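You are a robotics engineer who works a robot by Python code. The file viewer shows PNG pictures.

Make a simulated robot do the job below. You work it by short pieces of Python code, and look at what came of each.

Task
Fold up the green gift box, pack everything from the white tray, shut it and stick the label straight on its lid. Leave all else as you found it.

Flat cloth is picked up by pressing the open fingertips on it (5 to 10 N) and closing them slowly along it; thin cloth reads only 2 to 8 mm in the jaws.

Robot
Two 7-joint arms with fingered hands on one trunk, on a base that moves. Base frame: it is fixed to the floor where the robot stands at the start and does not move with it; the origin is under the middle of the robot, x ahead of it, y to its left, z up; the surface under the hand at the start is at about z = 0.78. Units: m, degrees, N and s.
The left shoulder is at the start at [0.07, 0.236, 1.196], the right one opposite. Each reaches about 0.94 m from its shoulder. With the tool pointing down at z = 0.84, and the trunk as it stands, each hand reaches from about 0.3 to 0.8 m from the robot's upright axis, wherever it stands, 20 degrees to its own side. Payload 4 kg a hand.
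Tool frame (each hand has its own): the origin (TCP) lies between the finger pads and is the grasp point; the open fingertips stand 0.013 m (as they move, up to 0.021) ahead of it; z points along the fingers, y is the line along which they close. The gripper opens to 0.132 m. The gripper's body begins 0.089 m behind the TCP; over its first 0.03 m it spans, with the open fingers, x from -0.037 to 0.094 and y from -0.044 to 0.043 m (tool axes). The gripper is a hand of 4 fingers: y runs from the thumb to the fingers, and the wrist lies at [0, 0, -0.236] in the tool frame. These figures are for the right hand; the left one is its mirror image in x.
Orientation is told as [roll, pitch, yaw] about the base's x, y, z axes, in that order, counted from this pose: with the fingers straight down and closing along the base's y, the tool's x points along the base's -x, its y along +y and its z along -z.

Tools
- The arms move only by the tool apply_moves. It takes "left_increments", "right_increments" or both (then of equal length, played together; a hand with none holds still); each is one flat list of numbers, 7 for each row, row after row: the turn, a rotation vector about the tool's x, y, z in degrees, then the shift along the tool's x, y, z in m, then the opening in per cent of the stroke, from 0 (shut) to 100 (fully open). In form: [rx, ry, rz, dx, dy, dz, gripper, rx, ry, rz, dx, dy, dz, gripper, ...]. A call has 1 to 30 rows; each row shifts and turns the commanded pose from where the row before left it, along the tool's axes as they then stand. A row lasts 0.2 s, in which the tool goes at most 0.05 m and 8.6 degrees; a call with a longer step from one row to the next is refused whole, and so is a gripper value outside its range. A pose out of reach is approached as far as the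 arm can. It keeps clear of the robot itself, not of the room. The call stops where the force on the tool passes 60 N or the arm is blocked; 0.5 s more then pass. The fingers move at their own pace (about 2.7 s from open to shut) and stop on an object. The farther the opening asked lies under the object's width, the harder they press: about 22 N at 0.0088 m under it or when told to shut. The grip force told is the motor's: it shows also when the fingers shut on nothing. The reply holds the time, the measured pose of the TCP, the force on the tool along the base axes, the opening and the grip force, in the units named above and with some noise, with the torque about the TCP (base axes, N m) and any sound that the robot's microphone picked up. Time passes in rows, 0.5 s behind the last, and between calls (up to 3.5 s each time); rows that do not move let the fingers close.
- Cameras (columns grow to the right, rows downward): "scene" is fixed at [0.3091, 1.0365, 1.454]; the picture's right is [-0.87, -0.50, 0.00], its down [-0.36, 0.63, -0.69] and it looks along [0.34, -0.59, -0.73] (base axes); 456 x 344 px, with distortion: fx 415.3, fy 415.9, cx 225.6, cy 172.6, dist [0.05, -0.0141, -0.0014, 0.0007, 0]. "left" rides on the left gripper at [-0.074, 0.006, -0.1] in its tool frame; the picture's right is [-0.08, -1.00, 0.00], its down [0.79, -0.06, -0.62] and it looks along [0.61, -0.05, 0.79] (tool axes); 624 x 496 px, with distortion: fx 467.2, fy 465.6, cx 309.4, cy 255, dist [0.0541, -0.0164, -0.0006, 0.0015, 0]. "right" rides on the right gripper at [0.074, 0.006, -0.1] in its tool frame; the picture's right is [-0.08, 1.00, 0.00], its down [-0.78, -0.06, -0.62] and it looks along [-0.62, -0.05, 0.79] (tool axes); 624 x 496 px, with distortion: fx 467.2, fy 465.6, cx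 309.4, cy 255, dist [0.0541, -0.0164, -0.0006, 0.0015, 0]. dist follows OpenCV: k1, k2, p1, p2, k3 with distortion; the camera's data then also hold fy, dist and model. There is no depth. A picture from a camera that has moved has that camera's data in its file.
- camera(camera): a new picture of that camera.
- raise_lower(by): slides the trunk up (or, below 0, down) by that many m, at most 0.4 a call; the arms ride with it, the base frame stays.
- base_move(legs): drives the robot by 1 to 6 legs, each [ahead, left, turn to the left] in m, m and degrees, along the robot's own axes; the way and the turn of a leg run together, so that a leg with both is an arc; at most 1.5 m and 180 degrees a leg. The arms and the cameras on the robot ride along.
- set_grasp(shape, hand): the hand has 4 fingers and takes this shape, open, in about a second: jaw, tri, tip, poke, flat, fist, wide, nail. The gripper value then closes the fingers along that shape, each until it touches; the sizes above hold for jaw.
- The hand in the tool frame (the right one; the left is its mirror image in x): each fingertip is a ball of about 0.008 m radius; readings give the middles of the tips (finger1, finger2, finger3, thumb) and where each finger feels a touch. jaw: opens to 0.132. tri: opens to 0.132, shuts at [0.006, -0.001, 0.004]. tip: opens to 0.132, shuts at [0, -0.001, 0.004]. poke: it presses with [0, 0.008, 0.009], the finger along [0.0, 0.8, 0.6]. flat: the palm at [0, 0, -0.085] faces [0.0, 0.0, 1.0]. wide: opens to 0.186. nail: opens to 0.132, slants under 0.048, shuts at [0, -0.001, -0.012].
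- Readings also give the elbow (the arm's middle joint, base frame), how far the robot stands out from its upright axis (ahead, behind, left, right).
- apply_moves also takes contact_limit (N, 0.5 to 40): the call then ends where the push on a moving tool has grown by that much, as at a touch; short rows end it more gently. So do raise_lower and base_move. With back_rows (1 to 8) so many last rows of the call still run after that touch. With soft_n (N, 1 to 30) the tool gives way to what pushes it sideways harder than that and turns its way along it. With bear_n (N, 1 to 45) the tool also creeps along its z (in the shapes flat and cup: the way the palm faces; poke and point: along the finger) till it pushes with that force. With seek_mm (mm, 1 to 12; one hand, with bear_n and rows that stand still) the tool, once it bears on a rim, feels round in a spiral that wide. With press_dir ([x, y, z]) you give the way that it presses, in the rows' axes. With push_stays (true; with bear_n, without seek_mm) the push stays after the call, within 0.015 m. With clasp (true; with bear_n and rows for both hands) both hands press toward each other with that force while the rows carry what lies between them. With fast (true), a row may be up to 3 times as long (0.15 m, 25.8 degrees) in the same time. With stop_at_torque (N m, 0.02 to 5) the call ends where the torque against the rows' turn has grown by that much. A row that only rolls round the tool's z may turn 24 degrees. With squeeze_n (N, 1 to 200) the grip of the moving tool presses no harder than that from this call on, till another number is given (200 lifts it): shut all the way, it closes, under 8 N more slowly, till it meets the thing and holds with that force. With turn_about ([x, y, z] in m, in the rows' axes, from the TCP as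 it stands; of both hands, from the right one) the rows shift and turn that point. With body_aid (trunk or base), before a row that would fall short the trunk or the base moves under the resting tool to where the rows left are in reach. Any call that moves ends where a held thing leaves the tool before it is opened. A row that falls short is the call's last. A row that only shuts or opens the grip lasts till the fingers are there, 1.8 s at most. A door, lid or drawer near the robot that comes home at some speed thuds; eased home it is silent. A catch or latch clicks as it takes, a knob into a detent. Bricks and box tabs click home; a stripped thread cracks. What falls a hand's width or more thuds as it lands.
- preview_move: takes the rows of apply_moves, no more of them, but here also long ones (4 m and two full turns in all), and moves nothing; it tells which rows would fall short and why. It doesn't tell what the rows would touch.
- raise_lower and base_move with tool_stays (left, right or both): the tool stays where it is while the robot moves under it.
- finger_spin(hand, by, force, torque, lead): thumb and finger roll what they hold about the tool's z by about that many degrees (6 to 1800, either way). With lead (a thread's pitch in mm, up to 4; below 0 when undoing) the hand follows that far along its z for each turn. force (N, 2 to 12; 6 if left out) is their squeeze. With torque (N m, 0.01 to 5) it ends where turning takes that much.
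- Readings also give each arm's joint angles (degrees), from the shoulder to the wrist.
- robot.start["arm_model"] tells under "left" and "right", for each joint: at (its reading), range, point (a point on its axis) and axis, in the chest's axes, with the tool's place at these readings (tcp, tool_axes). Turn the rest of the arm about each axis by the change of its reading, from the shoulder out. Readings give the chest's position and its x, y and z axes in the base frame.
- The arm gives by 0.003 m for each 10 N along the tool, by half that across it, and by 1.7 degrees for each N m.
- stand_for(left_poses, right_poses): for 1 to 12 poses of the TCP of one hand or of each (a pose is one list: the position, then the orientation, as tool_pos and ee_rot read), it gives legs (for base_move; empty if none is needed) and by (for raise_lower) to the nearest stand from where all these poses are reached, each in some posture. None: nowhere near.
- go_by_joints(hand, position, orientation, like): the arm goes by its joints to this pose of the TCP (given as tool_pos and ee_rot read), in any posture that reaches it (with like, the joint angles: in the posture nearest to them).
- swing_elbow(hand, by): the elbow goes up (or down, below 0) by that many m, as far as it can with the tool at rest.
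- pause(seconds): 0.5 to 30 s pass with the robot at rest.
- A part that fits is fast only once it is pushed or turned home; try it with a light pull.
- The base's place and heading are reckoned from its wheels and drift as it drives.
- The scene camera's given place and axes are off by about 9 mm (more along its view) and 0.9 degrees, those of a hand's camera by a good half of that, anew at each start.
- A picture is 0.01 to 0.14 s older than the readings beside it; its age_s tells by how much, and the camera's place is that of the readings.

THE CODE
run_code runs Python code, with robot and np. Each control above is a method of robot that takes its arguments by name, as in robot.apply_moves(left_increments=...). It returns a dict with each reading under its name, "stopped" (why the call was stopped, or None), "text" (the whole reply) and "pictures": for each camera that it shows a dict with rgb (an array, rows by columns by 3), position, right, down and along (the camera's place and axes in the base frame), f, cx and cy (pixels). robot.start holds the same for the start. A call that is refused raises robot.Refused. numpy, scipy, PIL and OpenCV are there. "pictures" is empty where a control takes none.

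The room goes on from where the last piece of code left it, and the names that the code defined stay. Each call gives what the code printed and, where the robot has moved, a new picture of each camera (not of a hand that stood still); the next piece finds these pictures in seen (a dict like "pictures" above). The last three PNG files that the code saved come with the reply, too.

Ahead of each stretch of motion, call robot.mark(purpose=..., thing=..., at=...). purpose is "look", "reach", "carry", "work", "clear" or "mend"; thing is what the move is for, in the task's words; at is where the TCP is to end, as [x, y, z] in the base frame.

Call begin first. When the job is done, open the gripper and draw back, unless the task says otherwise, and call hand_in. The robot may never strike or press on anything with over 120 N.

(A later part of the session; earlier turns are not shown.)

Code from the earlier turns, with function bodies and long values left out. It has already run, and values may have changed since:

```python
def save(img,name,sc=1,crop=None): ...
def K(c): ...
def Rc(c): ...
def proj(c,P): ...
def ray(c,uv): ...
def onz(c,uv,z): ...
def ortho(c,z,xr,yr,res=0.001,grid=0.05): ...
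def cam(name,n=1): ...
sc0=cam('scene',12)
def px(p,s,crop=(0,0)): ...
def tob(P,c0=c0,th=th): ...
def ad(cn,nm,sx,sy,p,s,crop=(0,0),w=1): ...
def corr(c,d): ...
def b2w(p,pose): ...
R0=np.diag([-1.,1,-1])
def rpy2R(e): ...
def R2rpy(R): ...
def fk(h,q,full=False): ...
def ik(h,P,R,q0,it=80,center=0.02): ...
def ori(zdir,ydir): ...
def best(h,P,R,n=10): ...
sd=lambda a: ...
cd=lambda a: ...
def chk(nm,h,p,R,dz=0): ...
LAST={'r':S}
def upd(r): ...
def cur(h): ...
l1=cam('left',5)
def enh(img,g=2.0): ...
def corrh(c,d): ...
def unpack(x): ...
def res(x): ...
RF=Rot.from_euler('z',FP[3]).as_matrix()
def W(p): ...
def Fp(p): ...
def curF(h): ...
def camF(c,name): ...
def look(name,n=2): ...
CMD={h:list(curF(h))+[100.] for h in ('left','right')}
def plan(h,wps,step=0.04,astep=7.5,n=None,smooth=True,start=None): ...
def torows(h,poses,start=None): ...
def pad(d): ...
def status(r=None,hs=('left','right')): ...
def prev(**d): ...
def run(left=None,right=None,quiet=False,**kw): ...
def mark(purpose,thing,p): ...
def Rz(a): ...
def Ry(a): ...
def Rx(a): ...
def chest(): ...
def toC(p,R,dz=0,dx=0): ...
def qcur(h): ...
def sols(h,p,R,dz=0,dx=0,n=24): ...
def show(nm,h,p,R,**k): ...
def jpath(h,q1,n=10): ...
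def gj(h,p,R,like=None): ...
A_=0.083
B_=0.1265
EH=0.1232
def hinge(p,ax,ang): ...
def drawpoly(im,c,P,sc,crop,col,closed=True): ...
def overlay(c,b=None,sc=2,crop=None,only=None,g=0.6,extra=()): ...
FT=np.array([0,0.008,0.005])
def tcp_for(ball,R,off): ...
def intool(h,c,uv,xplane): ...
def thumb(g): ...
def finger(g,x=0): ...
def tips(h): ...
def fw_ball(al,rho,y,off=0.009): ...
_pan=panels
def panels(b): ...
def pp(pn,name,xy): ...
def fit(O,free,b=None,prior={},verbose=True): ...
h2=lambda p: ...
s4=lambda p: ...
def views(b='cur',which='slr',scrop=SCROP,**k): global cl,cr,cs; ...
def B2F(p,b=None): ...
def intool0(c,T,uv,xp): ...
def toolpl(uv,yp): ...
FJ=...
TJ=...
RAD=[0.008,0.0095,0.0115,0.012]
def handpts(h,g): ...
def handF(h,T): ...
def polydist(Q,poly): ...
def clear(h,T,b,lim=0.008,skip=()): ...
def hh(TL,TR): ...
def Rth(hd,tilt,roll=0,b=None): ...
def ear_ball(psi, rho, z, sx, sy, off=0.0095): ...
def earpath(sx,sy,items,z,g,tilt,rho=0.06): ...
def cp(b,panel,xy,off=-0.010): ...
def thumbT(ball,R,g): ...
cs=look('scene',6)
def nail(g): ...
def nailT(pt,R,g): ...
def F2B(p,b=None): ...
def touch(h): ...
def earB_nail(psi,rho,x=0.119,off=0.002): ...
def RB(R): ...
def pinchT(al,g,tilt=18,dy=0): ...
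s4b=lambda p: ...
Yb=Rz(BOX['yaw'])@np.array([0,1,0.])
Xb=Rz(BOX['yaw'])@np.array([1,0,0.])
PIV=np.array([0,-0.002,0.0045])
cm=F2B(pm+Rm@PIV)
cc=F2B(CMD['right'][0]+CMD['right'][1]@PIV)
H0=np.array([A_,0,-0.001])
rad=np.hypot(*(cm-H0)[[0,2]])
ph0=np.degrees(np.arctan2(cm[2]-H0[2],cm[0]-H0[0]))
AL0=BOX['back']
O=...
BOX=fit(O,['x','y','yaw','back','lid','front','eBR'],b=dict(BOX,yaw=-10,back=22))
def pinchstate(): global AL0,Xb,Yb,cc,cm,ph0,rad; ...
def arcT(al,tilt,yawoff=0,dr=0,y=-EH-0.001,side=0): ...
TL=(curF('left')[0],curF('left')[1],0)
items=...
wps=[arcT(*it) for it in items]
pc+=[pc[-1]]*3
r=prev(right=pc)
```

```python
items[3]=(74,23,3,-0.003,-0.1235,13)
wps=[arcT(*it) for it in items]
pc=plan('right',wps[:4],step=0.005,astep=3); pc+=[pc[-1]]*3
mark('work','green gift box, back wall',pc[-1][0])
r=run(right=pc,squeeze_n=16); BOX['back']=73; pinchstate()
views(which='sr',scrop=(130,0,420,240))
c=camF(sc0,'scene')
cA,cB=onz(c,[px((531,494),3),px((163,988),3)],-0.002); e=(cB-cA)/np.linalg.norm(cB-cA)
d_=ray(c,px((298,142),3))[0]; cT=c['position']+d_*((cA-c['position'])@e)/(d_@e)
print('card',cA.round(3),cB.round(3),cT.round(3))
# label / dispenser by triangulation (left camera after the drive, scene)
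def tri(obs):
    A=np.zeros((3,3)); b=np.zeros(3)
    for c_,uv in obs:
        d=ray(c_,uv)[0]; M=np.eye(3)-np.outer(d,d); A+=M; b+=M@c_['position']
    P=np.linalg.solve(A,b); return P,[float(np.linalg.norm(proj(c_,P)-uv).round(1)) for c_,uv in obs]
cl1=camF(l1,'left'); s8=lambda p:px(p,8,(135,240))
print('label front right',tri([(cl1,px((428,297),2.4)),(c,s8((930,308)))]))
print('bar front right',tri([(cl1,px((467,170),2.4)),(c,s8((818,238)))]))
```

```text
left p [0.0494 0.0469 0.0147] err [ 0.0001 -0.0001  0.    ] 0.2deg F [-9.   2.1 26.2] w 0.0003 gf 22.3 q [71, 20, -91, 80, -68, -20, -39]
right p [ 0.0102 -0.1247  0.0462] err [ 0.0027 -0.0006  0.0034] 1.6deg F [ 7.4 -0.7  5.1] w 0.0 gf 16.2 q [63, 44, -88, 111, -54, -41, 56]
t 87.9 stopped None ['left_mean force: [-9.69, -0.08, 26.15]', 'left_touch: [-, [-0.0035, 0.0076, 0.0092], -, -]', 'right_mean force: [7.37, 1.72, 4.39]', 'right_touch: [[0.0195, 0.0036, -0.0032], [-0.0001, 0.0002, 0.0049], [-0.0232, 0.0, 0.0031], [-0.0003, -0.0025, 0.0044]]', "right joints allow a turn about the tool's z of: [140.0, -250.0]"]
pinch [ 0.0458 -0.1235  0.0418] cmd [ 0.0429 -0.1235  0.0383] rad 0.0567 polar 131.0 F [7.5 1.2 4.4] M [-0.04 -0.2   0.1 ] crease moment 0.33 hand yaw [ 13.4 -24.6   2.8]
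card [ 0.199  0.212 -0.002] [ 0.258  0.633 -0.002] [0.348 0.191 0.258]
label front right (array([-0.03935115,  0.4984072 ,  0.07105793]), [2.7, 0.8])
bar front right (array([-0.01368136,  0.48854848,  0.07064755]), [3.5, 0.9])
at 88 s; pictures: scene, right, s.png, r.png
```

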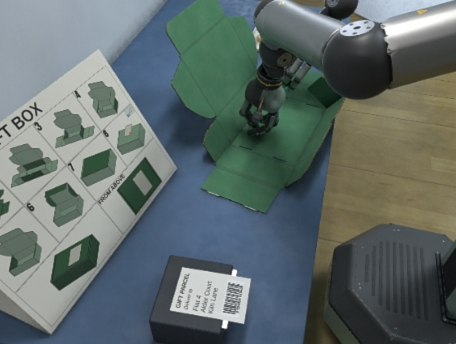

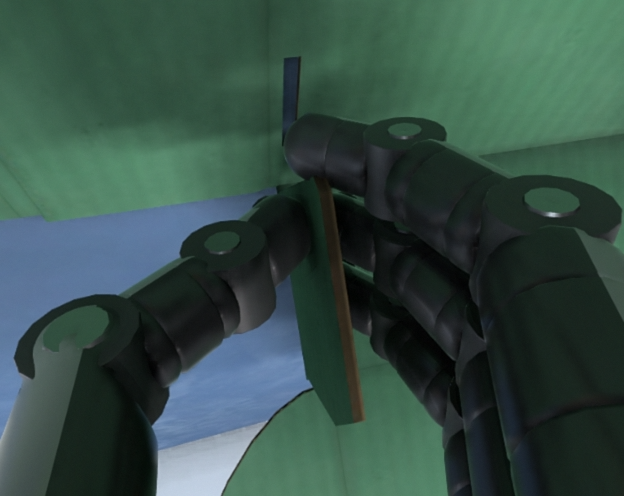

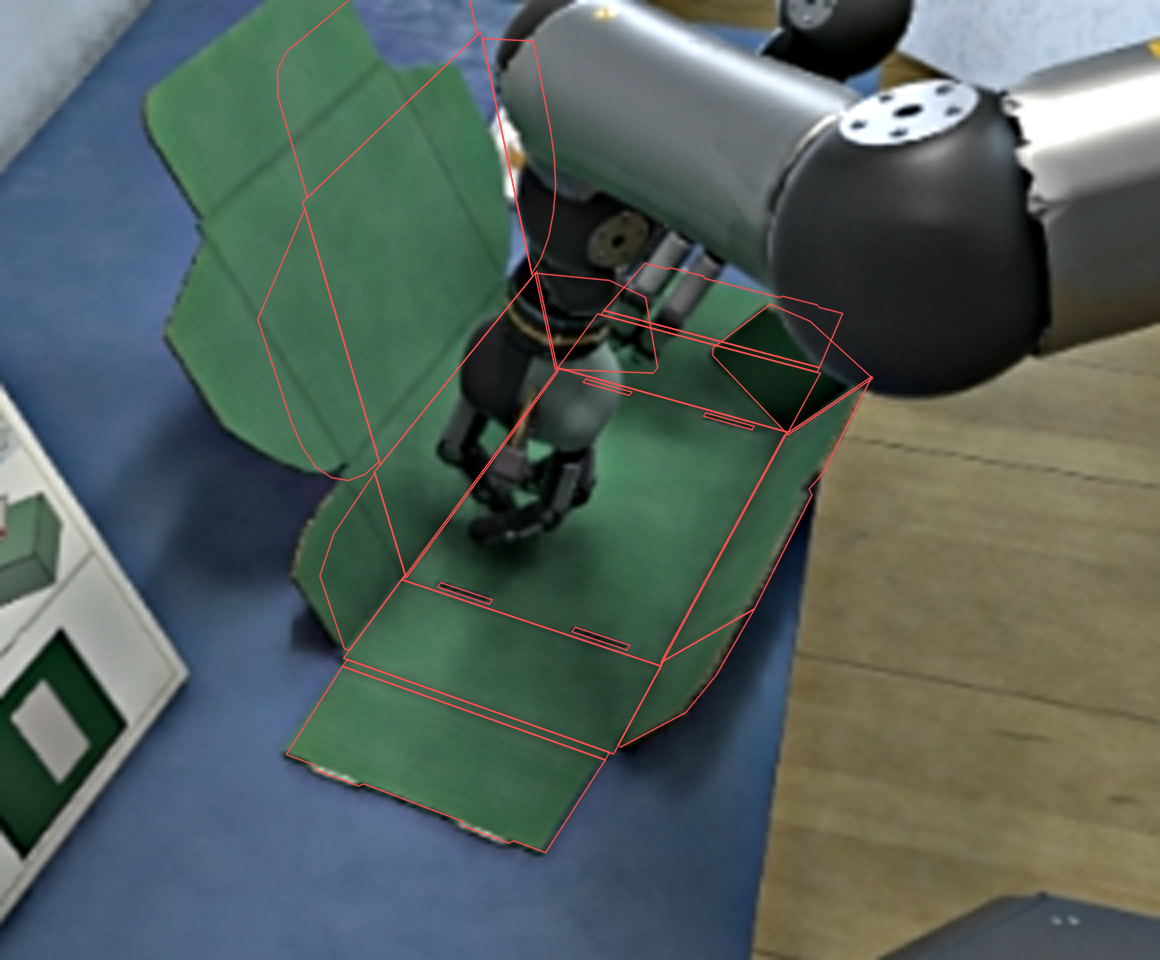

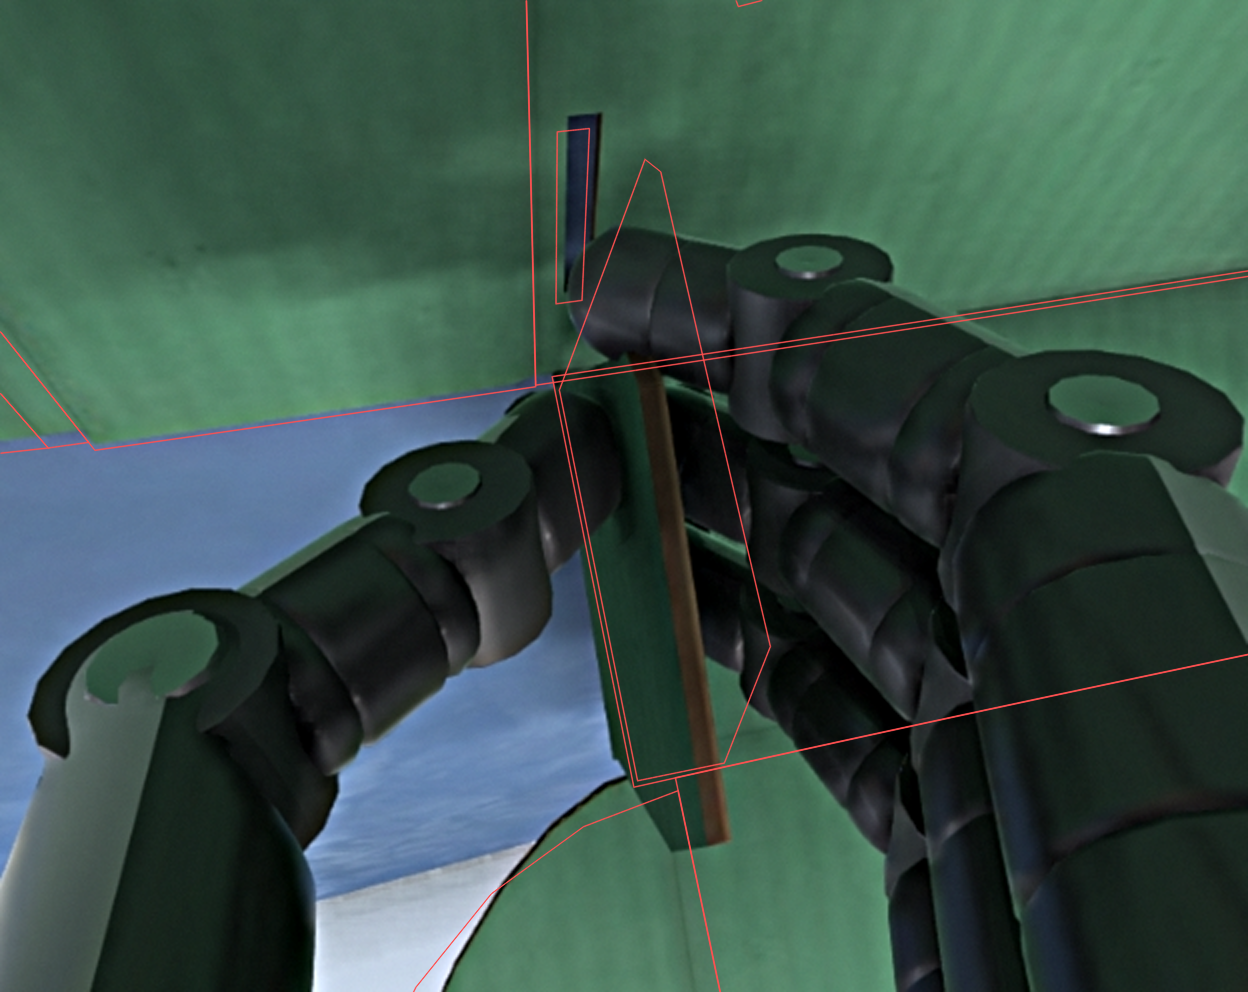

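```python
O=[(cs,'eBL',(0.1417,0.202),s4b((293,575))),(cs,'lid',(0.1617,0.1157),s4b((345,468))),(cs,'lid',(0.322,0.113),s4b((202,222))),(cs,'lid',(0.322,-0.113),s4b((385,62))),(cs,'dL',(0.2904,0.1832),s4b((166,335))),(cs,'dR',(0.2904,-0.1832),s4b((458,68)))]
BOX=fit(O,['back','lid'],b=dict(BOX,back=53)); BOX['lid']=0
pinchstate(); print(np.linalg.inv(panels(BOX)['TeBR'])@np.r_[tips('right')[3],1])
a0=BOX['back']
wps=[arcT(a0-8,19,3,-0.002,-0.1235,13),arcT(a0-17,13,3,-0.001,-0.1235,13),arcT(a0-26,6,3,0,-0.1235,13)]
pc=plan('right',wps,step=0.006,astep=3.5); pc+=[pc[-1]]*2
prev(right=pc)
mark('mend','green gift box, back wall',pc[-1][0])
r=run(right=pc); BOX['back']=a0-26; pinchstate()
views(which='s',scrop=(130,0,420,240))
```

```text
{'back': 54.5, 'lid': 2.0} res [0.5 0.7 0.4 0.5 0.5 1.8]
pinch [ 0.0458 -0.1235  0.0418] cmd [ 0.0429 -0.1235  0.0383] rad 0.0567 polar 131.0 F [7.5 1.2 4.4] M [-0.04 -0.2   0.1 ] crease moment 0.33 hand yaw [ 13.4 -24.6   2.8]
[ 0.09587797 -0.17645241 -0.01107279  1.        ]
8 rows: every row is in reach
right fingertips at the last pose, as now bent (base frame): [[0.654, 0.123, 0.835], [0.677, 0.13, 0.836], [0.7, 0.131, 0.838], [0.679, 0.114, 0.835]]
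left p [0.0496 0.0469 0.0147] err [ 0.0003 -0.0002  0.    ] 0.2deg F [-9.2  1.5 26.5] w 0.0003 gf 22.5 q [71, 20, -91, 80, -68, -20, -39]
right p [ 0.0344 -0.1294  0.0576] err [ 0.0006 -0.0002 -0.001 ] 0.5deg F [ 1.8 -0.1 -1.2] w 0.0 gf 16.0 q [69, 38, -83, 94, -70, -16, 58]
t 89.6 stopped None ['left_mean force: [-8.91, -0.37, 26.18]', 'left_touch: [-, [-0.0033, 0.0071, 0.0086], -, -]', 'right_mean force: [1.18, 0.87, -1.4]', 'right_touch: [[0.0177, 0.0028, -0.0035], [-0.0002, 0.0005, 0.0051], [-0.023, -0.0001, 0.0052], [0.0001, -0.0022, 0.0055]]', "right joints allow a turn about the tool's z of: [120.0, -250.0]"]
pinch [ 0.069  -0.1236  0.0528] cmd [ 0.0683 -0.1235  0.0538] rad 0.0556 polar 104.6 F [ 1.2  0.8 -1.4] M [-0.02  0.04  0.11] crease moment 0.09 hand yaw [13.2 -6.4  2.9]
at 90 s; pictures: scene, right, s.png
```

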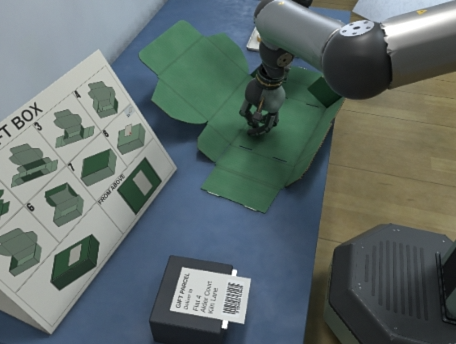

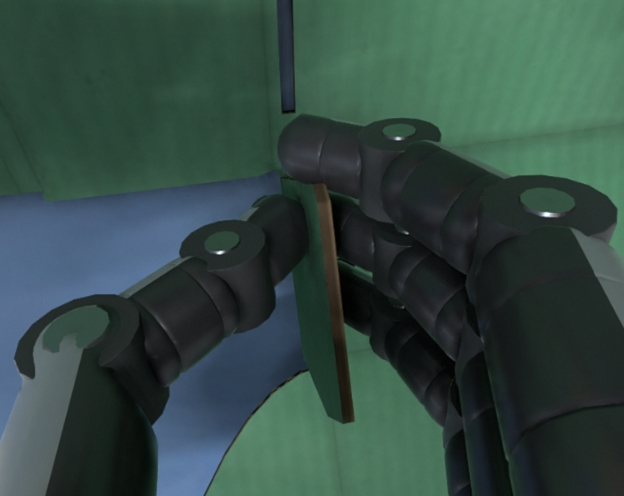

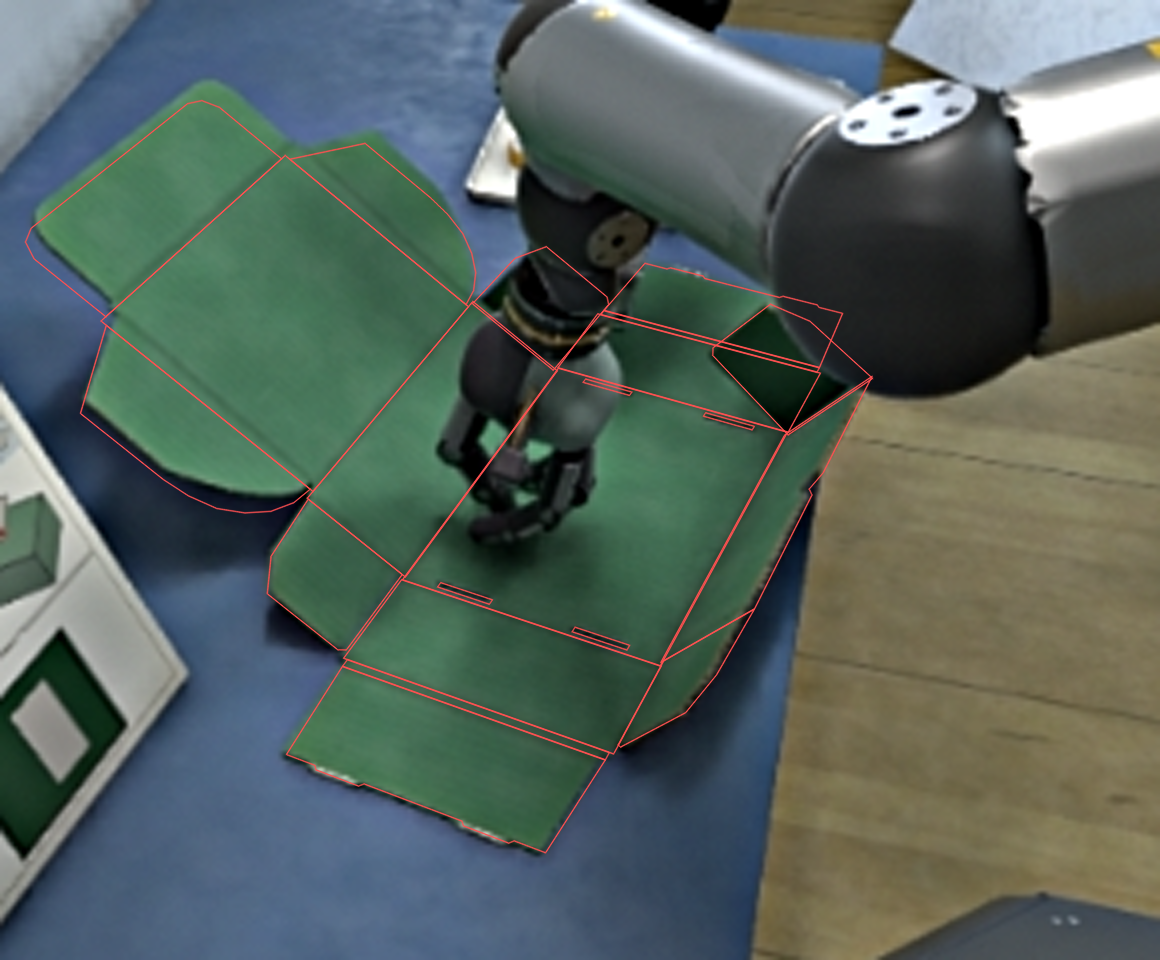

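```python
SHAPE={'left':'jaw','right':'jaw'}
FW=np.array([[[0.083,-0.013],[0.088,-0.034],[0.076,-0.063],[0.032,-0.089]],[[0.102,-0.013],[0.096,-0.033],[0.074,-0.058],[0.032,-0.089]]])
TW=np.array([[[-0.085,-0.013],[-0.083,-0.034],[-0.073,-0.062],[-0.032,-0.089]],[[-0.104,-0.013],[-0.091,-0.031],[-0.070,-0.057],[-0.032,-0.089]]])
def handpts(h,g):
    P=[];N=[]; wide=SHAPE[h]=='wide'
    def chain(J,x,nm):
        Jg=np.array([[np.interp(g,[80,100] if wide else [0,40,100],J[:,i,k]) for k in range(2)] for i in range(4)])
        for i in range(3):
            for s in np.linspace(0,1,6,endpoint=False):
                v=Jg[i]*(1-s)+Jg[i+1]*s; P.append([x,v[0],v[1],RAD[i]*(1-s)+RAD[i+1]*s]); N.append(nm+(['tip','mid','prox'][i] if s<0.3 or i else 'dist'))
    for x,nm in ((0.023,'f1'),(0,'f2'),(-0.023,'f3')): chain(FW if wide else FJ,x,nm)
    chain(TW if wide else TJ,0,'th')
    for x in (-0.022,0,0.022):
        for y in (-0.026,0,0.026):
            for z in (-0.103,-0.12): P.append([x,y,z,0.018]); N.append('palm')
    for z in np.arange(-0.14,-0.21,-0.015): P.append([0,0,z,0.035]); N.append('wrist')
    P.append([0,0,-0.236,0.048]); N.append('wrist')
    for p in ([0.081,0.006,-0.117,0.019],[0.055,0.006,-0.12,0.009],[0.06,0.006,-0.14,0.006]): P.append(p); N.append('cam')
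    for z in (-0.113,-0.133): P.append([-0.042,0,z,0.014]); N.append('sidebox')
    P=np.array(P)
    if h=='left': P[:,0]*=-1
    return P,N
SHAPE['right']='wide'
def RW(hd=90,el=18,roll=0):   # right hand, fingers toward the back, camera on top; roll>0 lowers the thumb
    return RB(Rz(hd-90)@Ry(-roll)@ori((0,cd(el),-sd(el)),(1,0,0)))
WT=np.array([0.023,0.102,-0.013])   # top fingertip
def wideT(top,hd,roll,g=100,el=18): R=RW(hd,el,roll); return (tcp_for(B2F(top),R,WT),R,g)
def topfor(al,z,y): return (A_+z/np.tan(np.radians(al))+0.0105/sd(al),y,z)
sc_=[(24,0.055,-0.168,100,0),(32,0.056,-0.15,100,0),(42,0.057,-0.125,100,0),(54,0.058,-0.105,100,2),(68,0.058,-0.10,100,4),(80,0.058,-0.099,100,6),(91,0.058,-0.099,100,6)]
for al,z,y,hd,ro in sc_:
    T=wideT(topfor(al,z,y),hd,ro); print(al,clear('right',T,dict(BOX,back=al,eBR=90),0.006),F2B(T[0]+T[1]@[0,-0.104,-0.013]).round(3),ik('right',*toC(T[0],T[1]),[78,63,-103,81,-40,60,-65])[0].round())
for hd,ro,fr in ((95,6,53),(90,6,53),(90,6,70),(90,0,70)):
    T=wideT(topfor(91,0.058,-0.099),hd,ro); print(hd,ro,clear('right',T,dict(BOX,back=91,eBR=90,front=fr),0.006),F2B(T[0]+T[1]@[0,-0.104,-0.013]).round(3))
RH3=RB(Rx(-6)@Ry(-9)@Rz(90)@R0); TL=(tcp_for(B2F((0.0,0.0,0.009)),RH3,FT),RH3,0)
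print('holder',clear('left',TL,dict(BOX,back=92,front=92),0.03,skip=('base',)))
Tpre=wideT((0.265,-0.205,0.052),100,0); print(clear('right',Tpre,dict(BOX,back=22),0.01))
SHAPE['right']='jaw'
p0,R_,_=CMD['right']
wr=[(p0+[0,0,0.004],R_,45),(p0+[0.004,-0.006,0.062],R_,60),(B2F((0.10,-0.20,0.12)),RB(Rx(35)@Rz(-45)@R0),100),(Tpre[0]+[0,-0.01,0.02],Tpre[1],100)]
pr=plan('right',wr[:1],n=4); pr+=plan('right',wr[1:],step=0.025,start=pr[-1])
for T in pr[3::2]: print(clear('right',T,dict(BOX,back=23),0.006))
prev(right=pr+plan('right',[Tpre]+[wideT(topfor(al,z,y),hd,ro) for al,z,y,hd,ro in sc_],step=0.04,start=pr[-1]))
```

```text
24 ['dR:f1dist -6o', 'table:f3tip 5'] [ 0.031 -0.211  0.033] [  50.   22. -104.   10.   51.   89. -172.]
32 ['dR:f1mid -10o'] [-0.009 -0.193  0.034] [  49.   23. -119.   13.   79.   74. -149.]
42 ['lid:f1tip 4o', 'dR:f1mid -10o'] [-0.04  -0.168  0.035] [  69.   32. -147.   53.   63.   47. -172.]
54 ['back:f1mid -2o', 'lid:f1dist -3o', 'eBR:f1mid -2o', 'dR:f1mid -10o'] [-0.063 -0.148  0.029] [  71.   31. -147.   59.   62.   42. -172.]
68 ['back:f1mid -8o', 'lid:f1mid -2o', 'eBR:f1mid -8o', 'dR:f1mid -3o'] [-0.082 -0.142  0.022] [  73.   31. -147.   64.   62.   39. -172.]
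80 ['back:f1mid -8o', 'lid:f1mid 2o', 'eBR:f1mid -8o', 'iR:sidebox 3i', 'dR:f1mid 2o', 'table:sidebox 5'] [-0.094 -0.141  0.015] [ 29.  42. -49.  73. -55.  35.  94.]
91 ['back:f1mid -6o', 'lid:f1mid 3o', 'eBR:f1mid -6o', 'iR:sidebox 3i', 'dR:f1mid 2i', 'table:sidebox 5'] [-0.106 -0.141  0.015] [ 27.  42. -48.  76. -55.  34.  95.]
95 6 ['front:thdist -1o', 'back:f1mid -9o', 'lid:f1mid 3o', 'eFR:thdist -1o', 'eBR:f1mid -9o', 'iR:sidebox 3i', 'dR:f1mid 3i', 'table:sidebox 5'] [-0.109 -0.124  0.015]
90 6 ['front:thdist -10o', 'back:f1mid -11o', 'lid:f1mid 2o', 'eFR:thmid -10o', 'eBR:f1mid -10i', 'sR:sidebox 5i', 'mR:sidebox 3i', 'iR:sidebox 3i', 'dR:f1mid 3i', 'table:sidebox 5'] [-0.11  -0.106  0.015]
90 6 ['front:thmid -6o', 'back:f1mid -11o', 'lid:f1mid 2o', 'eFR:thmid -6o', 'eBR:f1mid -10i', 'sR:sidebox 5i', 'mR:sidebox 3i', 'iR:sidebox 3i', 'dR:f1mid 3i', 'table:sidebox 5'] [-0.11  -0.106  0.015]
90 0 ['front:thmid -9o', 'back:f1mid -10o', 'lid:f1mid 1o', 'eFR:thmid -9o', 'eBR:f1mid -9i', 'dR:f1mid 1i'] [-0.114 -0.106  0.036]
holder ['back:thprox 26i', 'lid:thprox 28i', 'table:f1tip 1']
['table:f3tip 2']
[]
[]
[]
[]
[]
[]
[]
[]
[]
27 rows: right hand would fall short: row 22 (row 22: the arm is stretched; short by 0.01 m and 0.0 degrees; another posture of the arm reaches the last pose; with body_aid the robot looks for a place from which the rows are in reach)
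right fingertips at the last pose, as now bent (base frame): [[0.601, 0.138, 0.824], [0.608, 0.135, 0.801], [0.611, 0.129, 0.78], [0.594, 0.129, 0.801]]
at 90 s; pictures: scene
```

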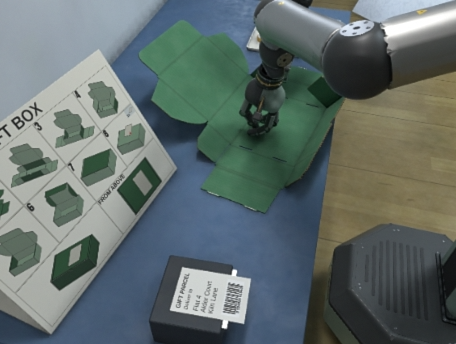

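```python
Tpre=wideT((0.255,-0.215,0.056),100,0)
wr=[(p0+[0,0,0.004],R_,45),(p0+[0.004,-0.006,0.062],R_,60),(B2F((0.10,-0.19,0.125)),RB(Rx(35)@Rz(-45)@R0),100),(Tpre[0]+[0,-0.005,0.052],Tpre[1],100)]
pr=plan('right',wr[:1],n=4); pr+=plan('right',wr[1:],step=0.025,start=pr[-1])
CMD['left']=list(curF('left'))+[0]; pl0,Rl0,_=CMD['left']
hold2=(tcp_for(B2F((0.0,0.0,0.024)),RH3,FT),RH3,0)
pl=[tuple(CMD['left'])]*6; pl+=plan('left',[(pl0+[0,0,0.018],Rl0,0),hold2],step=0.01)
r=prev(left=pl,right=pr)
mark('clear','green gift box, right back ear',pr[-1][0])
r=run(left=pl,right=pr,squeeze_n=200)
r=upd(robot.set_grasp(shape='wide',hand='right')); SHAPE['right']='wide'; print(r['right_fingertips'],r['right_width'])
print(F2B(tips('left')).round(4))
BOX['back']=23
views(which='sr',scrop=(130,0,420,240))
```

```text
21 rows: every row is in reach
left fingertips at the last pose, as now bent (base frame): [[0.616, 0.267, 0.8], [0.601, 0.242, 0.795], [0.62, 0.221, 0.805], [0.611, 0.243, 0.801]]
right fingertips at the last pose, as now bent (base frame): [[0.77, 0.028, 0.885], [0.776, 0.025, 0.863], [0.776, 0.018, 0.841], [0.762, 0.019, 0.863]]
left p [-0.0007  0.0055  0.0186] err [ 0.0014  0.002  -0.0116] 0.4deg F [ 0.   1.2 -0.4] w 0.0003 gf 21.9 q [70, 18, -92, 89, -70, -24, -35]
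right p [ 0.097  -0.2531  0.0819] err [-0.0009  0.0006 -0.0002] 0.6deg F [-0.2  0.4  0.6] w 0.1319 gf 0.0 q [66, 30, -105, 23, -51, 87, 98]
t 95.0 stopped None ["left joints allow a turn about the tool's z of: [160.0, -210.0]", "right joints allow a turn about the tool's z of: [70.0, -360.0]"]
[[0.023, 0.1018, -0.0113], [-0.0009, 0.1016, -0.0116], [-0.0222, 0.1026, -0.0119], [0.0001, -0.1006, -0.0154]] 0.1847
[[ 0.0155  0.0263  0.0173]
 [-0.0004  0.0021  0.0096]
 [ 0.0153 -0.0201  0.0219]
 [ 0.0081  0.0029  0.0192]]
at 97 s; pictures: scene, right, left, s.png, r.png
```

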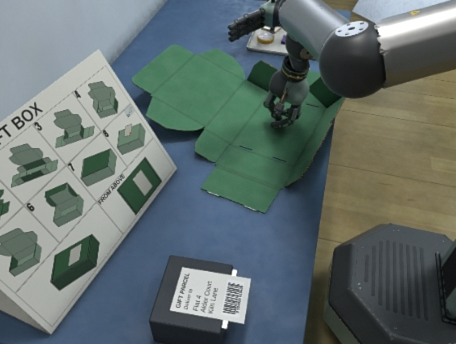

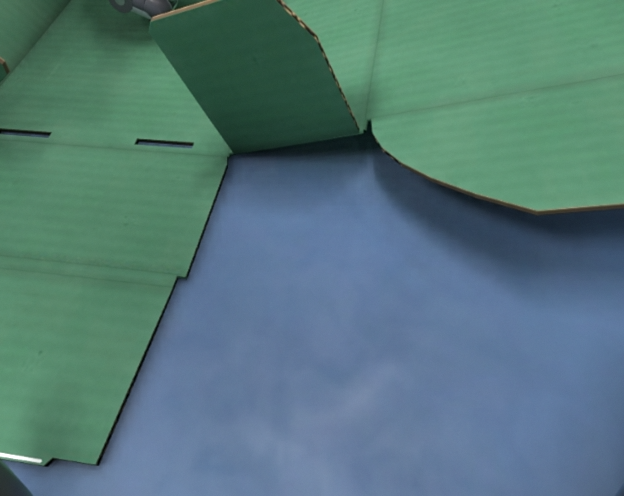

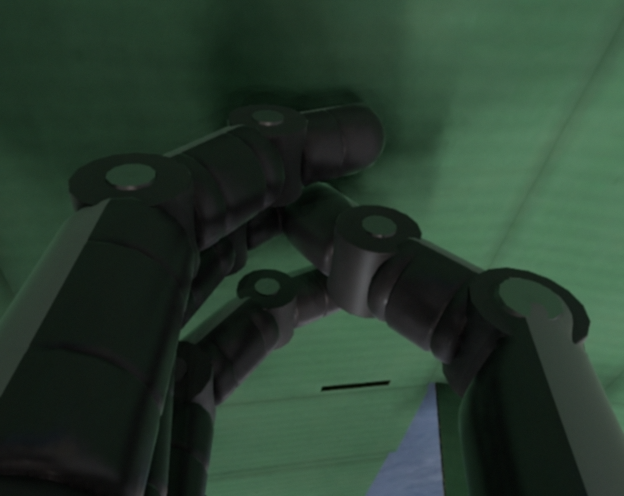

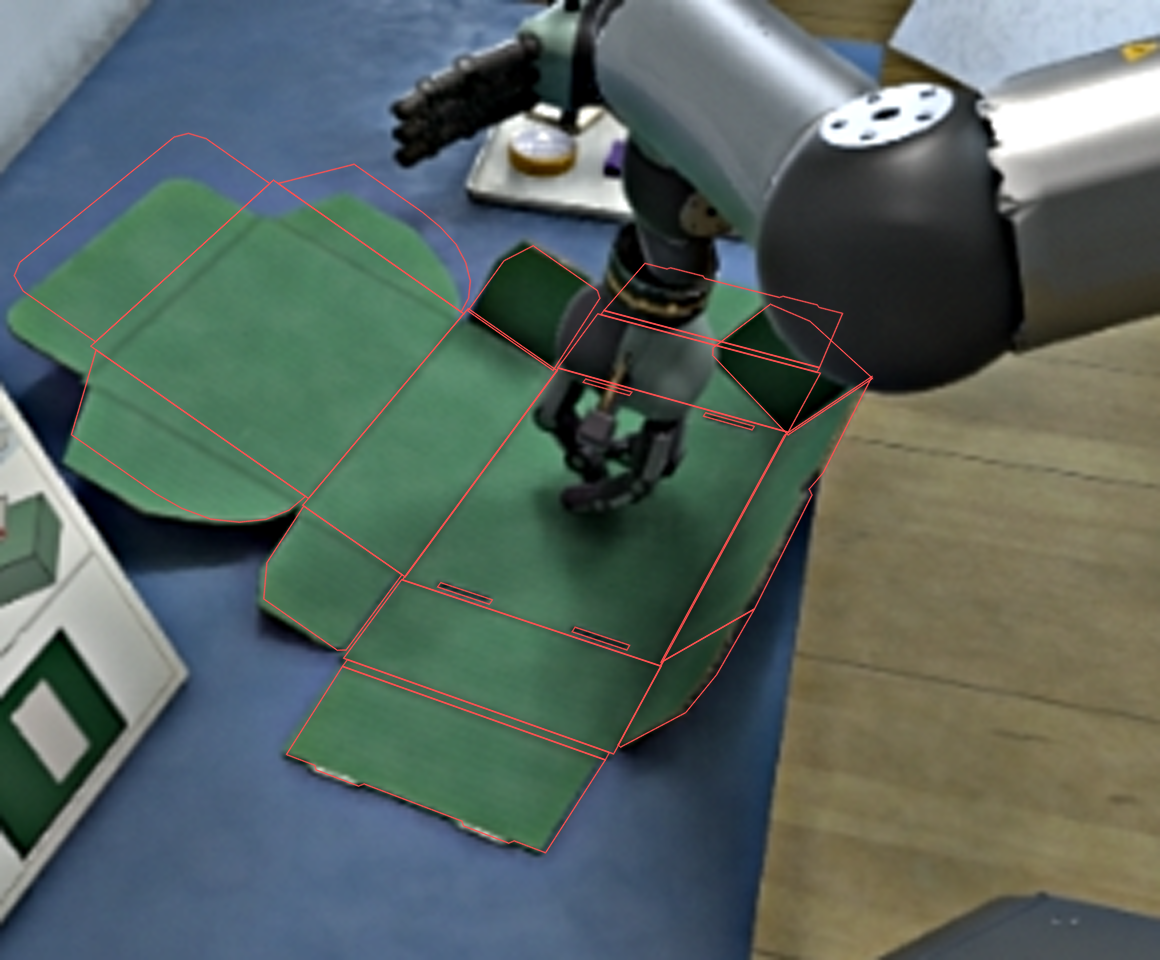

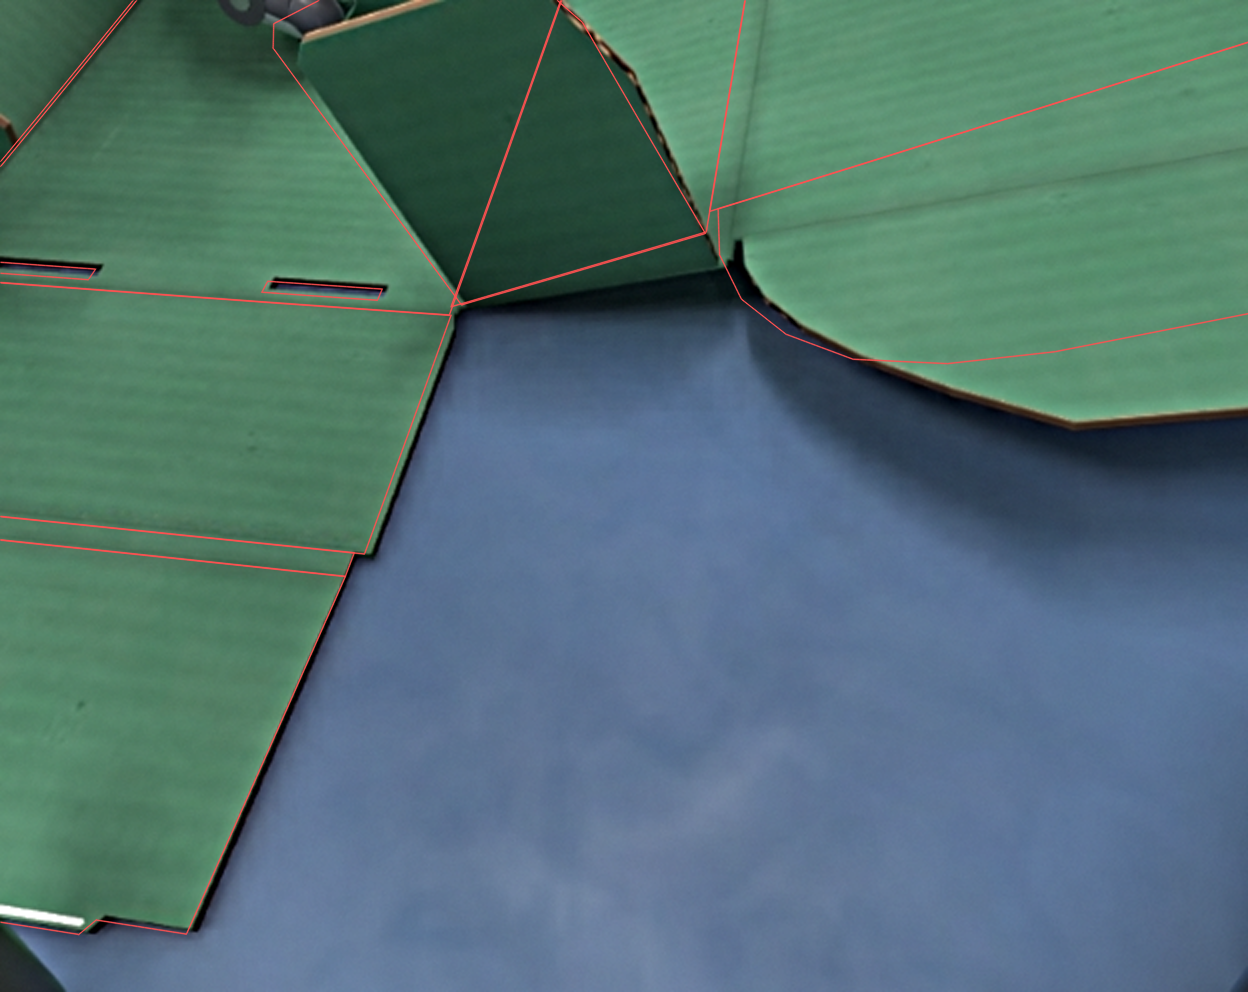

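```python
CMD['left']=list(curF('left'))+[0]
O=[(cs,'eBL',(0.1417,0.202),s4b((260,605))),(cs,'lid',(0.1617,0.1157),s4b((300,508))),(cs,'lid',(0.322,0.113),s4b((85,372))),(cs,'lid',(0.322,-0.113),s4b((262,214))),(cs,'dL',(0.2904,0.1832),s4b((65,461))),(cs,'dR',(0.2904,-0.1832),s4b((343,196))),
(cs,'iL',(0.0767,0.2858),s4b((287,755))),(cs,'iL',(-0.0767,0.2858),s4b((544,853))),
(cr,'lid',(0.1617,-0.1157),h2((741,240))),(cr,'dR',(0.2301,-0.1832),h2((1074,422))),(cr,'iR',(0.0767,-0.2858),h2((190,931))),(cr,'sR',(0.0835,-0.204),h2((372,553))),(cr,'base',(0.0611,-0.1205),h2((385,290))),(cr,'base',(0.0267,-0.1205),h2((270,284))),(cr,'eBR',(0.0896,-0.202,-0.002),h2((301,42))),(cr,'eBR',(0.1538,-0.1778,-0.002),h2((632,76)))]
BOX=fit(O,['x','y','yaw','back','lid','eBR'],b=dict(BOX,back=17))
def onpanel(c,b,panel,uvs,off=0):
    T=panels(b)['T'+panel]; Ti=np.linalg.inv(T); o=Ti[:3,:3]@c['position']+Ti[:3,3]; d=ray(c,uvs)@Ti[:3,:3].T
    return (o+d*((off-o[2])/d[:,2])[:,None])[:,:2]
print(onpanel(cr,BOX,'dR',[h2(p) for p in [(744,262),(770,300),(830,342),(950,389),(1074,422)]]).round(4))
```

```text
{'x': -0.0071, 'y': 0.0044, 'yaw': -11.2, 'back': 15.7, 'lid': 0.1, 'eBR': 86.8} res [1.  0.9 1.6 1.  1.2 1.1 1.5 1.1 1.7 2.1 2.  0.6 1.8 0.8 0.3 0.2]
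[[ 0.1641 -0.1243]
 [ 0.1717 -0.1391]
 [ 0.1861 -0.1552]
 [ 0.21   -0.1724]
 [ 0.2307 -0.1836]]
at 97 s; pictures: none, as the robot has not moved
```

```python
_pan0=_pan
FLAP=[(0.1617,0.1157),(0.1641,0.1243),(0.1717,0.139),(0.1861,0.155),(0.21,0.1724),(0.2301,0.1832),(0.2904,0.1832),(0.318,0.1157)]
def _pan(b):
    out=_pan0(b)
    for s,k in ((1,'L'),(-1,'R')): out['d'+k]=(np.array([[x,s*y,0,1] for x,y in FLAP])@out['Td'+k].T)[:,:3]
    return out
def dists(h,T,b,names):
    X,r,N=handF(h,T); pn=panels(b); best=(1,None,None)
    for n in names:
        Pn=pn[n]; Tn=pn['T'+n]; Q=(X-Tn[:3,3])@Tn[:3,:3]; poly=((Pn-Tn[:3,3])@Tn[:3,:3])[:,:2]
        d=np.hypot(polydist(Q[:,:2],poly),Q[:,2]+0.001)-r-0.001; i=d.argmin()
        if d[i]<best[0]: best=(d[i],n,N[i])
    return best
WM=np.array([0,0.102,-0.012])
def wideM(mid,hd,roll,el,g=100): R=RW(hd,el,roll); return (tcp_for(B2F(mid),R,WM),R,g)
def solveX(al,y,z,hd,roll,el):
    b=dict(BOX,back=al,lid=0)
    for x in np.arange(0.30,0.07,-0.001):
        T=wideM((x,y,z),hd,roll,el)
        if dists('right',T,b,('back','lid','dR','eBR'))[0]<=0: return x,T
    return None,T
sc_=[(16,-0.168,0.024,98,-52,8),(24,-0.15,0.027,99,-46,9),(33,-0.128,0.030,100,-38,10),(45,-0.113,0.033,100,-28,12),(60,-0.110,0.036,100,-16,14),(76,-0.110,0.037,100,-4,16),(90,-0.110,0.037,100,5,17)]
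WS=[]
for al,y,z,hd,ro,el in sc_:
    x,T=solveX(al,y,z,hd,ro,el); WS.append(T)
    print(al,round(x,3),clear('right',T,dict(BOX,back=al),0.004),F2B(T[0]+T[1]@[0,-0.101,-0.015]).round(3),ik('right',*toC(T[0],T[1],dz=-0.06),[66,30,-105,43,-51,80,130])[0].round())
Tpre=wideM((0.245,-0.205,0.024),98,-52,8); print(clear('right',Tpre,BOX,0.01),ik('right',*toC(Tpre[0],Tpre[1],dz=-0.06),[66,30,-105,43,-51,80,130]))
print(CMD['right'][0],Tpre[0])
```

```text
16 0.27 ['dR:f1mid -0o'] [ 0.147 -0.188  0.184] [ 71.  27. -97.  22. -29.  94. 172.]
24 0.253 ['dR:f1prox 0o'] [ 0.115 -0.175  0.173] [  67.   19. -103.   10.  -27.  101.  172.]
33 0.253 ['dR:f1prox 0o'] [ 0.096 -0.159  0.155] [  68.   21. -102.   19.  -31.   94.  161.]
45 0.223 ['dR:f1prox -1o'] [ 0.047 -0.147  0.129] [ 67.  29. -91.  36. -57.  77. 129.]
60 0.3 ['dR:thmid -1i'] [ 0.109 -0.147  0.093] [  64.   13. -103.    5.    0.   96.  168.]
76 0.198 ['dR:cam -0o'] [-0.001 -0.148  0.052] [ 54.  40. -71.  59. -53.  53. 112.]
90 0.101 ['back:f1mid -0o', 'eBR:f1mid -0o', 'iR:sidebox 4i'] [-0.098 -0.148  0.02 ] [ 33.  52. -57.  88. -43.  37. 110.]
['table:f3tip 4'] (array([  66.98010491,   19.55307941, -107.01230305,    4.67949354,
        -30.94878681,  109.56183913,  172.        ]), np.float64(0.012933217807942531), np.float64(1.6952346170305819))
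[ 0.09793577 -0.25362668  0.08210848] [ 0.13005644 -0.2288571   0.10334889]
at 97 s; pictures: none, as the robot has not moved
```

```python
def solve2(al,zlow,hd,roll,el,pen=0.002):
    R=RW(hd,el,roll); Rb=Rz(-BOX['yaw'])@R; b=dict(BOX,back=al,lid=0)
    offs=np.array([Rb@[x,0,0] for x in (0.023,0,-0.023)]); z=zlow-offs[:,2].min()
    n=np.array([sd(al),0,-cd(al)])
    x=max((0.0105-((np.array([-A_,0,z])+o)@n))/n[0] for o in offs)
    for y in np.arange(-0.20,-0.10,0.001):
        T=wideM((x+0.0005,y,z),hd,roll,el); d=dists('right',T,b,('back','lid','dR','eBR'))
        if d[0]<-pen: break
    return np.array([x,y,z]),T,d,(np.array([x,y,z])+offs[0])
DZ=-0.09
sc_=[(16,0.010,88,-50,4),(24,0.012,91,-45,6),(33,0.013,95,-38,8),(45,0.014,98,-29,11),(60,0.015,100,-18,13),(76,0.016,100,-6,15),(90,0.016,100,4,17)]
WS=[]
for al,z,hd,ro,el in sc_:
    m,T,d_,top=solve2(al,z,hd,ro,el); WS.append((al,m,hd,ro,el))
    q=ik('right',*toC(T[0],T[1],dz=DZ),[66,30,-105,43,-51,80,130])
    print(al,m.round(3),'top',top.round(3),clear('right',T,dict(BOX,back=al),0.003),F2B(T[0]+T[1]@[0,-0.101,-0.015]).round(3),q[0].round(),round(q[1],4))
```

```text
16 [ 0.241 -0.177  0.025] top [ 0.259 -0.176  0.039] ['dR:f1dist -2o'] [ 0.111 -0.175  0.18 ] [ 58.  36. -58.  39. -70.  63. 145.] 0.0
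24 [ 0.192 -0.172  0.028] top [ 0.208 -0.169  0.044] ['dR:f1dist -2o'] [ 0.05  -0.177  0.172] [ 46.  43. -46.  60. -68.  54. 147.] 0.0
33 [ 0.164 -0.155  0.031] top [ 0.178 -0.151  0.049] ['dR:f1dist -2o'] [ 0.006 -0.172  0.156] [ 45.  46. -49.  68. -65.  53. 143.] 0.0
45 [ 0.141 -0.138  0.034] top [ 0.151 -0.132  0.053] ['dR:f1dist -2o'] [-0.034 -0.166  0.133] [ 44.  48. -53.  76. -61.  51. 138.] 0.0
60 [ 0.122 -0.119  0.036] top [ 0.128 -0.113  0.058] ['back:f1dist -1o', 'lid:f1tip 1o', 'eBR:f1dist -1o', 'dR:f1mid -2o'] [-0.066 -0.155  0.1  ] [ 41.  50. -53.  83. -56.  46. 131.] 0.0
76 [ 0.108 -0.113  0.038] top [ 0.109 -0.107  0.06 ] ['back:f1dist -2o', 'lid:f1dist 2o', 'eBR:f1dist -2o', 'dR:f1mid 2o'] [-0.09  -0.151  0.06 ] [ 36.  53. -53.  89. -49.  41. 123.] 0.0
90 [ 0.096 -0.111  0.038] top [ 0.094 -0.105  0.06 ] ['back:f1mid -2o', 'eBR:f1mid -2o'] [-0.102 -0.149  0.025] [ 33.  54. -54.  94. -43.  36. 115.] 0.0
at 97 s; pictures: none, as the robot has not moved
```

```python
al,m,hd,ro,el=WS[0]
Tpre=wideM(m+[0.008,-0.022,0.001],hd,ro,el)
mark('reach','green gift box, lid and back wall',Tpre[0])
r=upd(robot.raise_lower(by=-0.09,tool_stays='both')); CH=chest(); status(r)
r=run(left=[tuple(CMD['left'])]*7,bear_n=22,push_stays=True,quiet=True); status(r,('left',))
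pr=plan('right',[Tpre],step=0.02,astep=6)
for T in pr: print(clear('right',T,BOX,0.004),end=' ')
r=prev(right=pr)
if 'every row' in r['text']:
    run(right=pr); print(F2B(tips('right')))
    views(which='sr',scrop=(130,0,420,240))
```

```text
left p [0.0007 0.0058 0.0199] err [0.0013 0.0005 0.0014] 0.0deg F [-0.4  0.3  0. ] w 0.0003 gf 21.8 q [77, 19, -87, 96, -81, -18, -26]
right p [ 0.0974 -0.2544  0.0814] err [-0.0005 -0.0008 -0.0007] 0.6deg F [-0.3  0.6 -0.5] w 0.1859 gf 0.0 q [74, 38, -94, 34, -77, 76, 83]
t 99.6 stopped None []
left p [0.0003 0.004  0.0173] err [0. 0. 0.] 0.0deg F [-4.7  4.6 20.9] w 0.0003 gf 22.1 q [77, 19, -87, 95, -81, -18, -26]
t 101.2 stopped None ['left_mean force: [-4.48, 2.69, 16.97]', 'left_touch: [-, [-0.0027, 0.0078, 0.0098], -, -]', 'right_mean force: [-0.17, 0.13, -0.01]', "left joints allow a turn about the tool's z of: [170.0, -200.0]"]
[] [] [] [] [] [] [] [] [] [] 10 rows: every row is in reach
right fingertips at the last pose, as now bent (base frame): [[0.882, 0.059, 0.824], [0.865, 0.057, 0.809], [0.848, 0.055, 0.793], [0.733, 0.05, 0.964]]
left p [0.0004 0.0039 0.0172] err [ 0.0001 -0.     -0.0001] 0.0deg F [-4.2  3.6 19.3] w 0.0003 gf 21.9 q [77, 19, -87, 95, -81, -18, -26]
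right p [ 0.1334 -0.2125  0.1043] err [-0.0035 -0.0001  0.0009] 0.6deg F [-0.6  0.5 -0.4] w 0.1859 gf 0.0 q [69, 27, -86, 18, -80, 88, 130]
t 103.8 stopped None ['left_touch: [-, [-0.0032, 0.0079, 0.0112], -, -]', "right joints allow a turn about the tool's z of: [40.0, -360.0]"]
[[ 0.26461679 -0.19908826  0.0428    ]
 [ 0.24764895 -0.20091642  0.0271    ]
 [ 0.22989947 -0.20137015  0.0122    ]
 [ 0.1134102  -0.19944362  0.1817    ]]
at 104 s; pictures: scene, right, s.png, r.png
```

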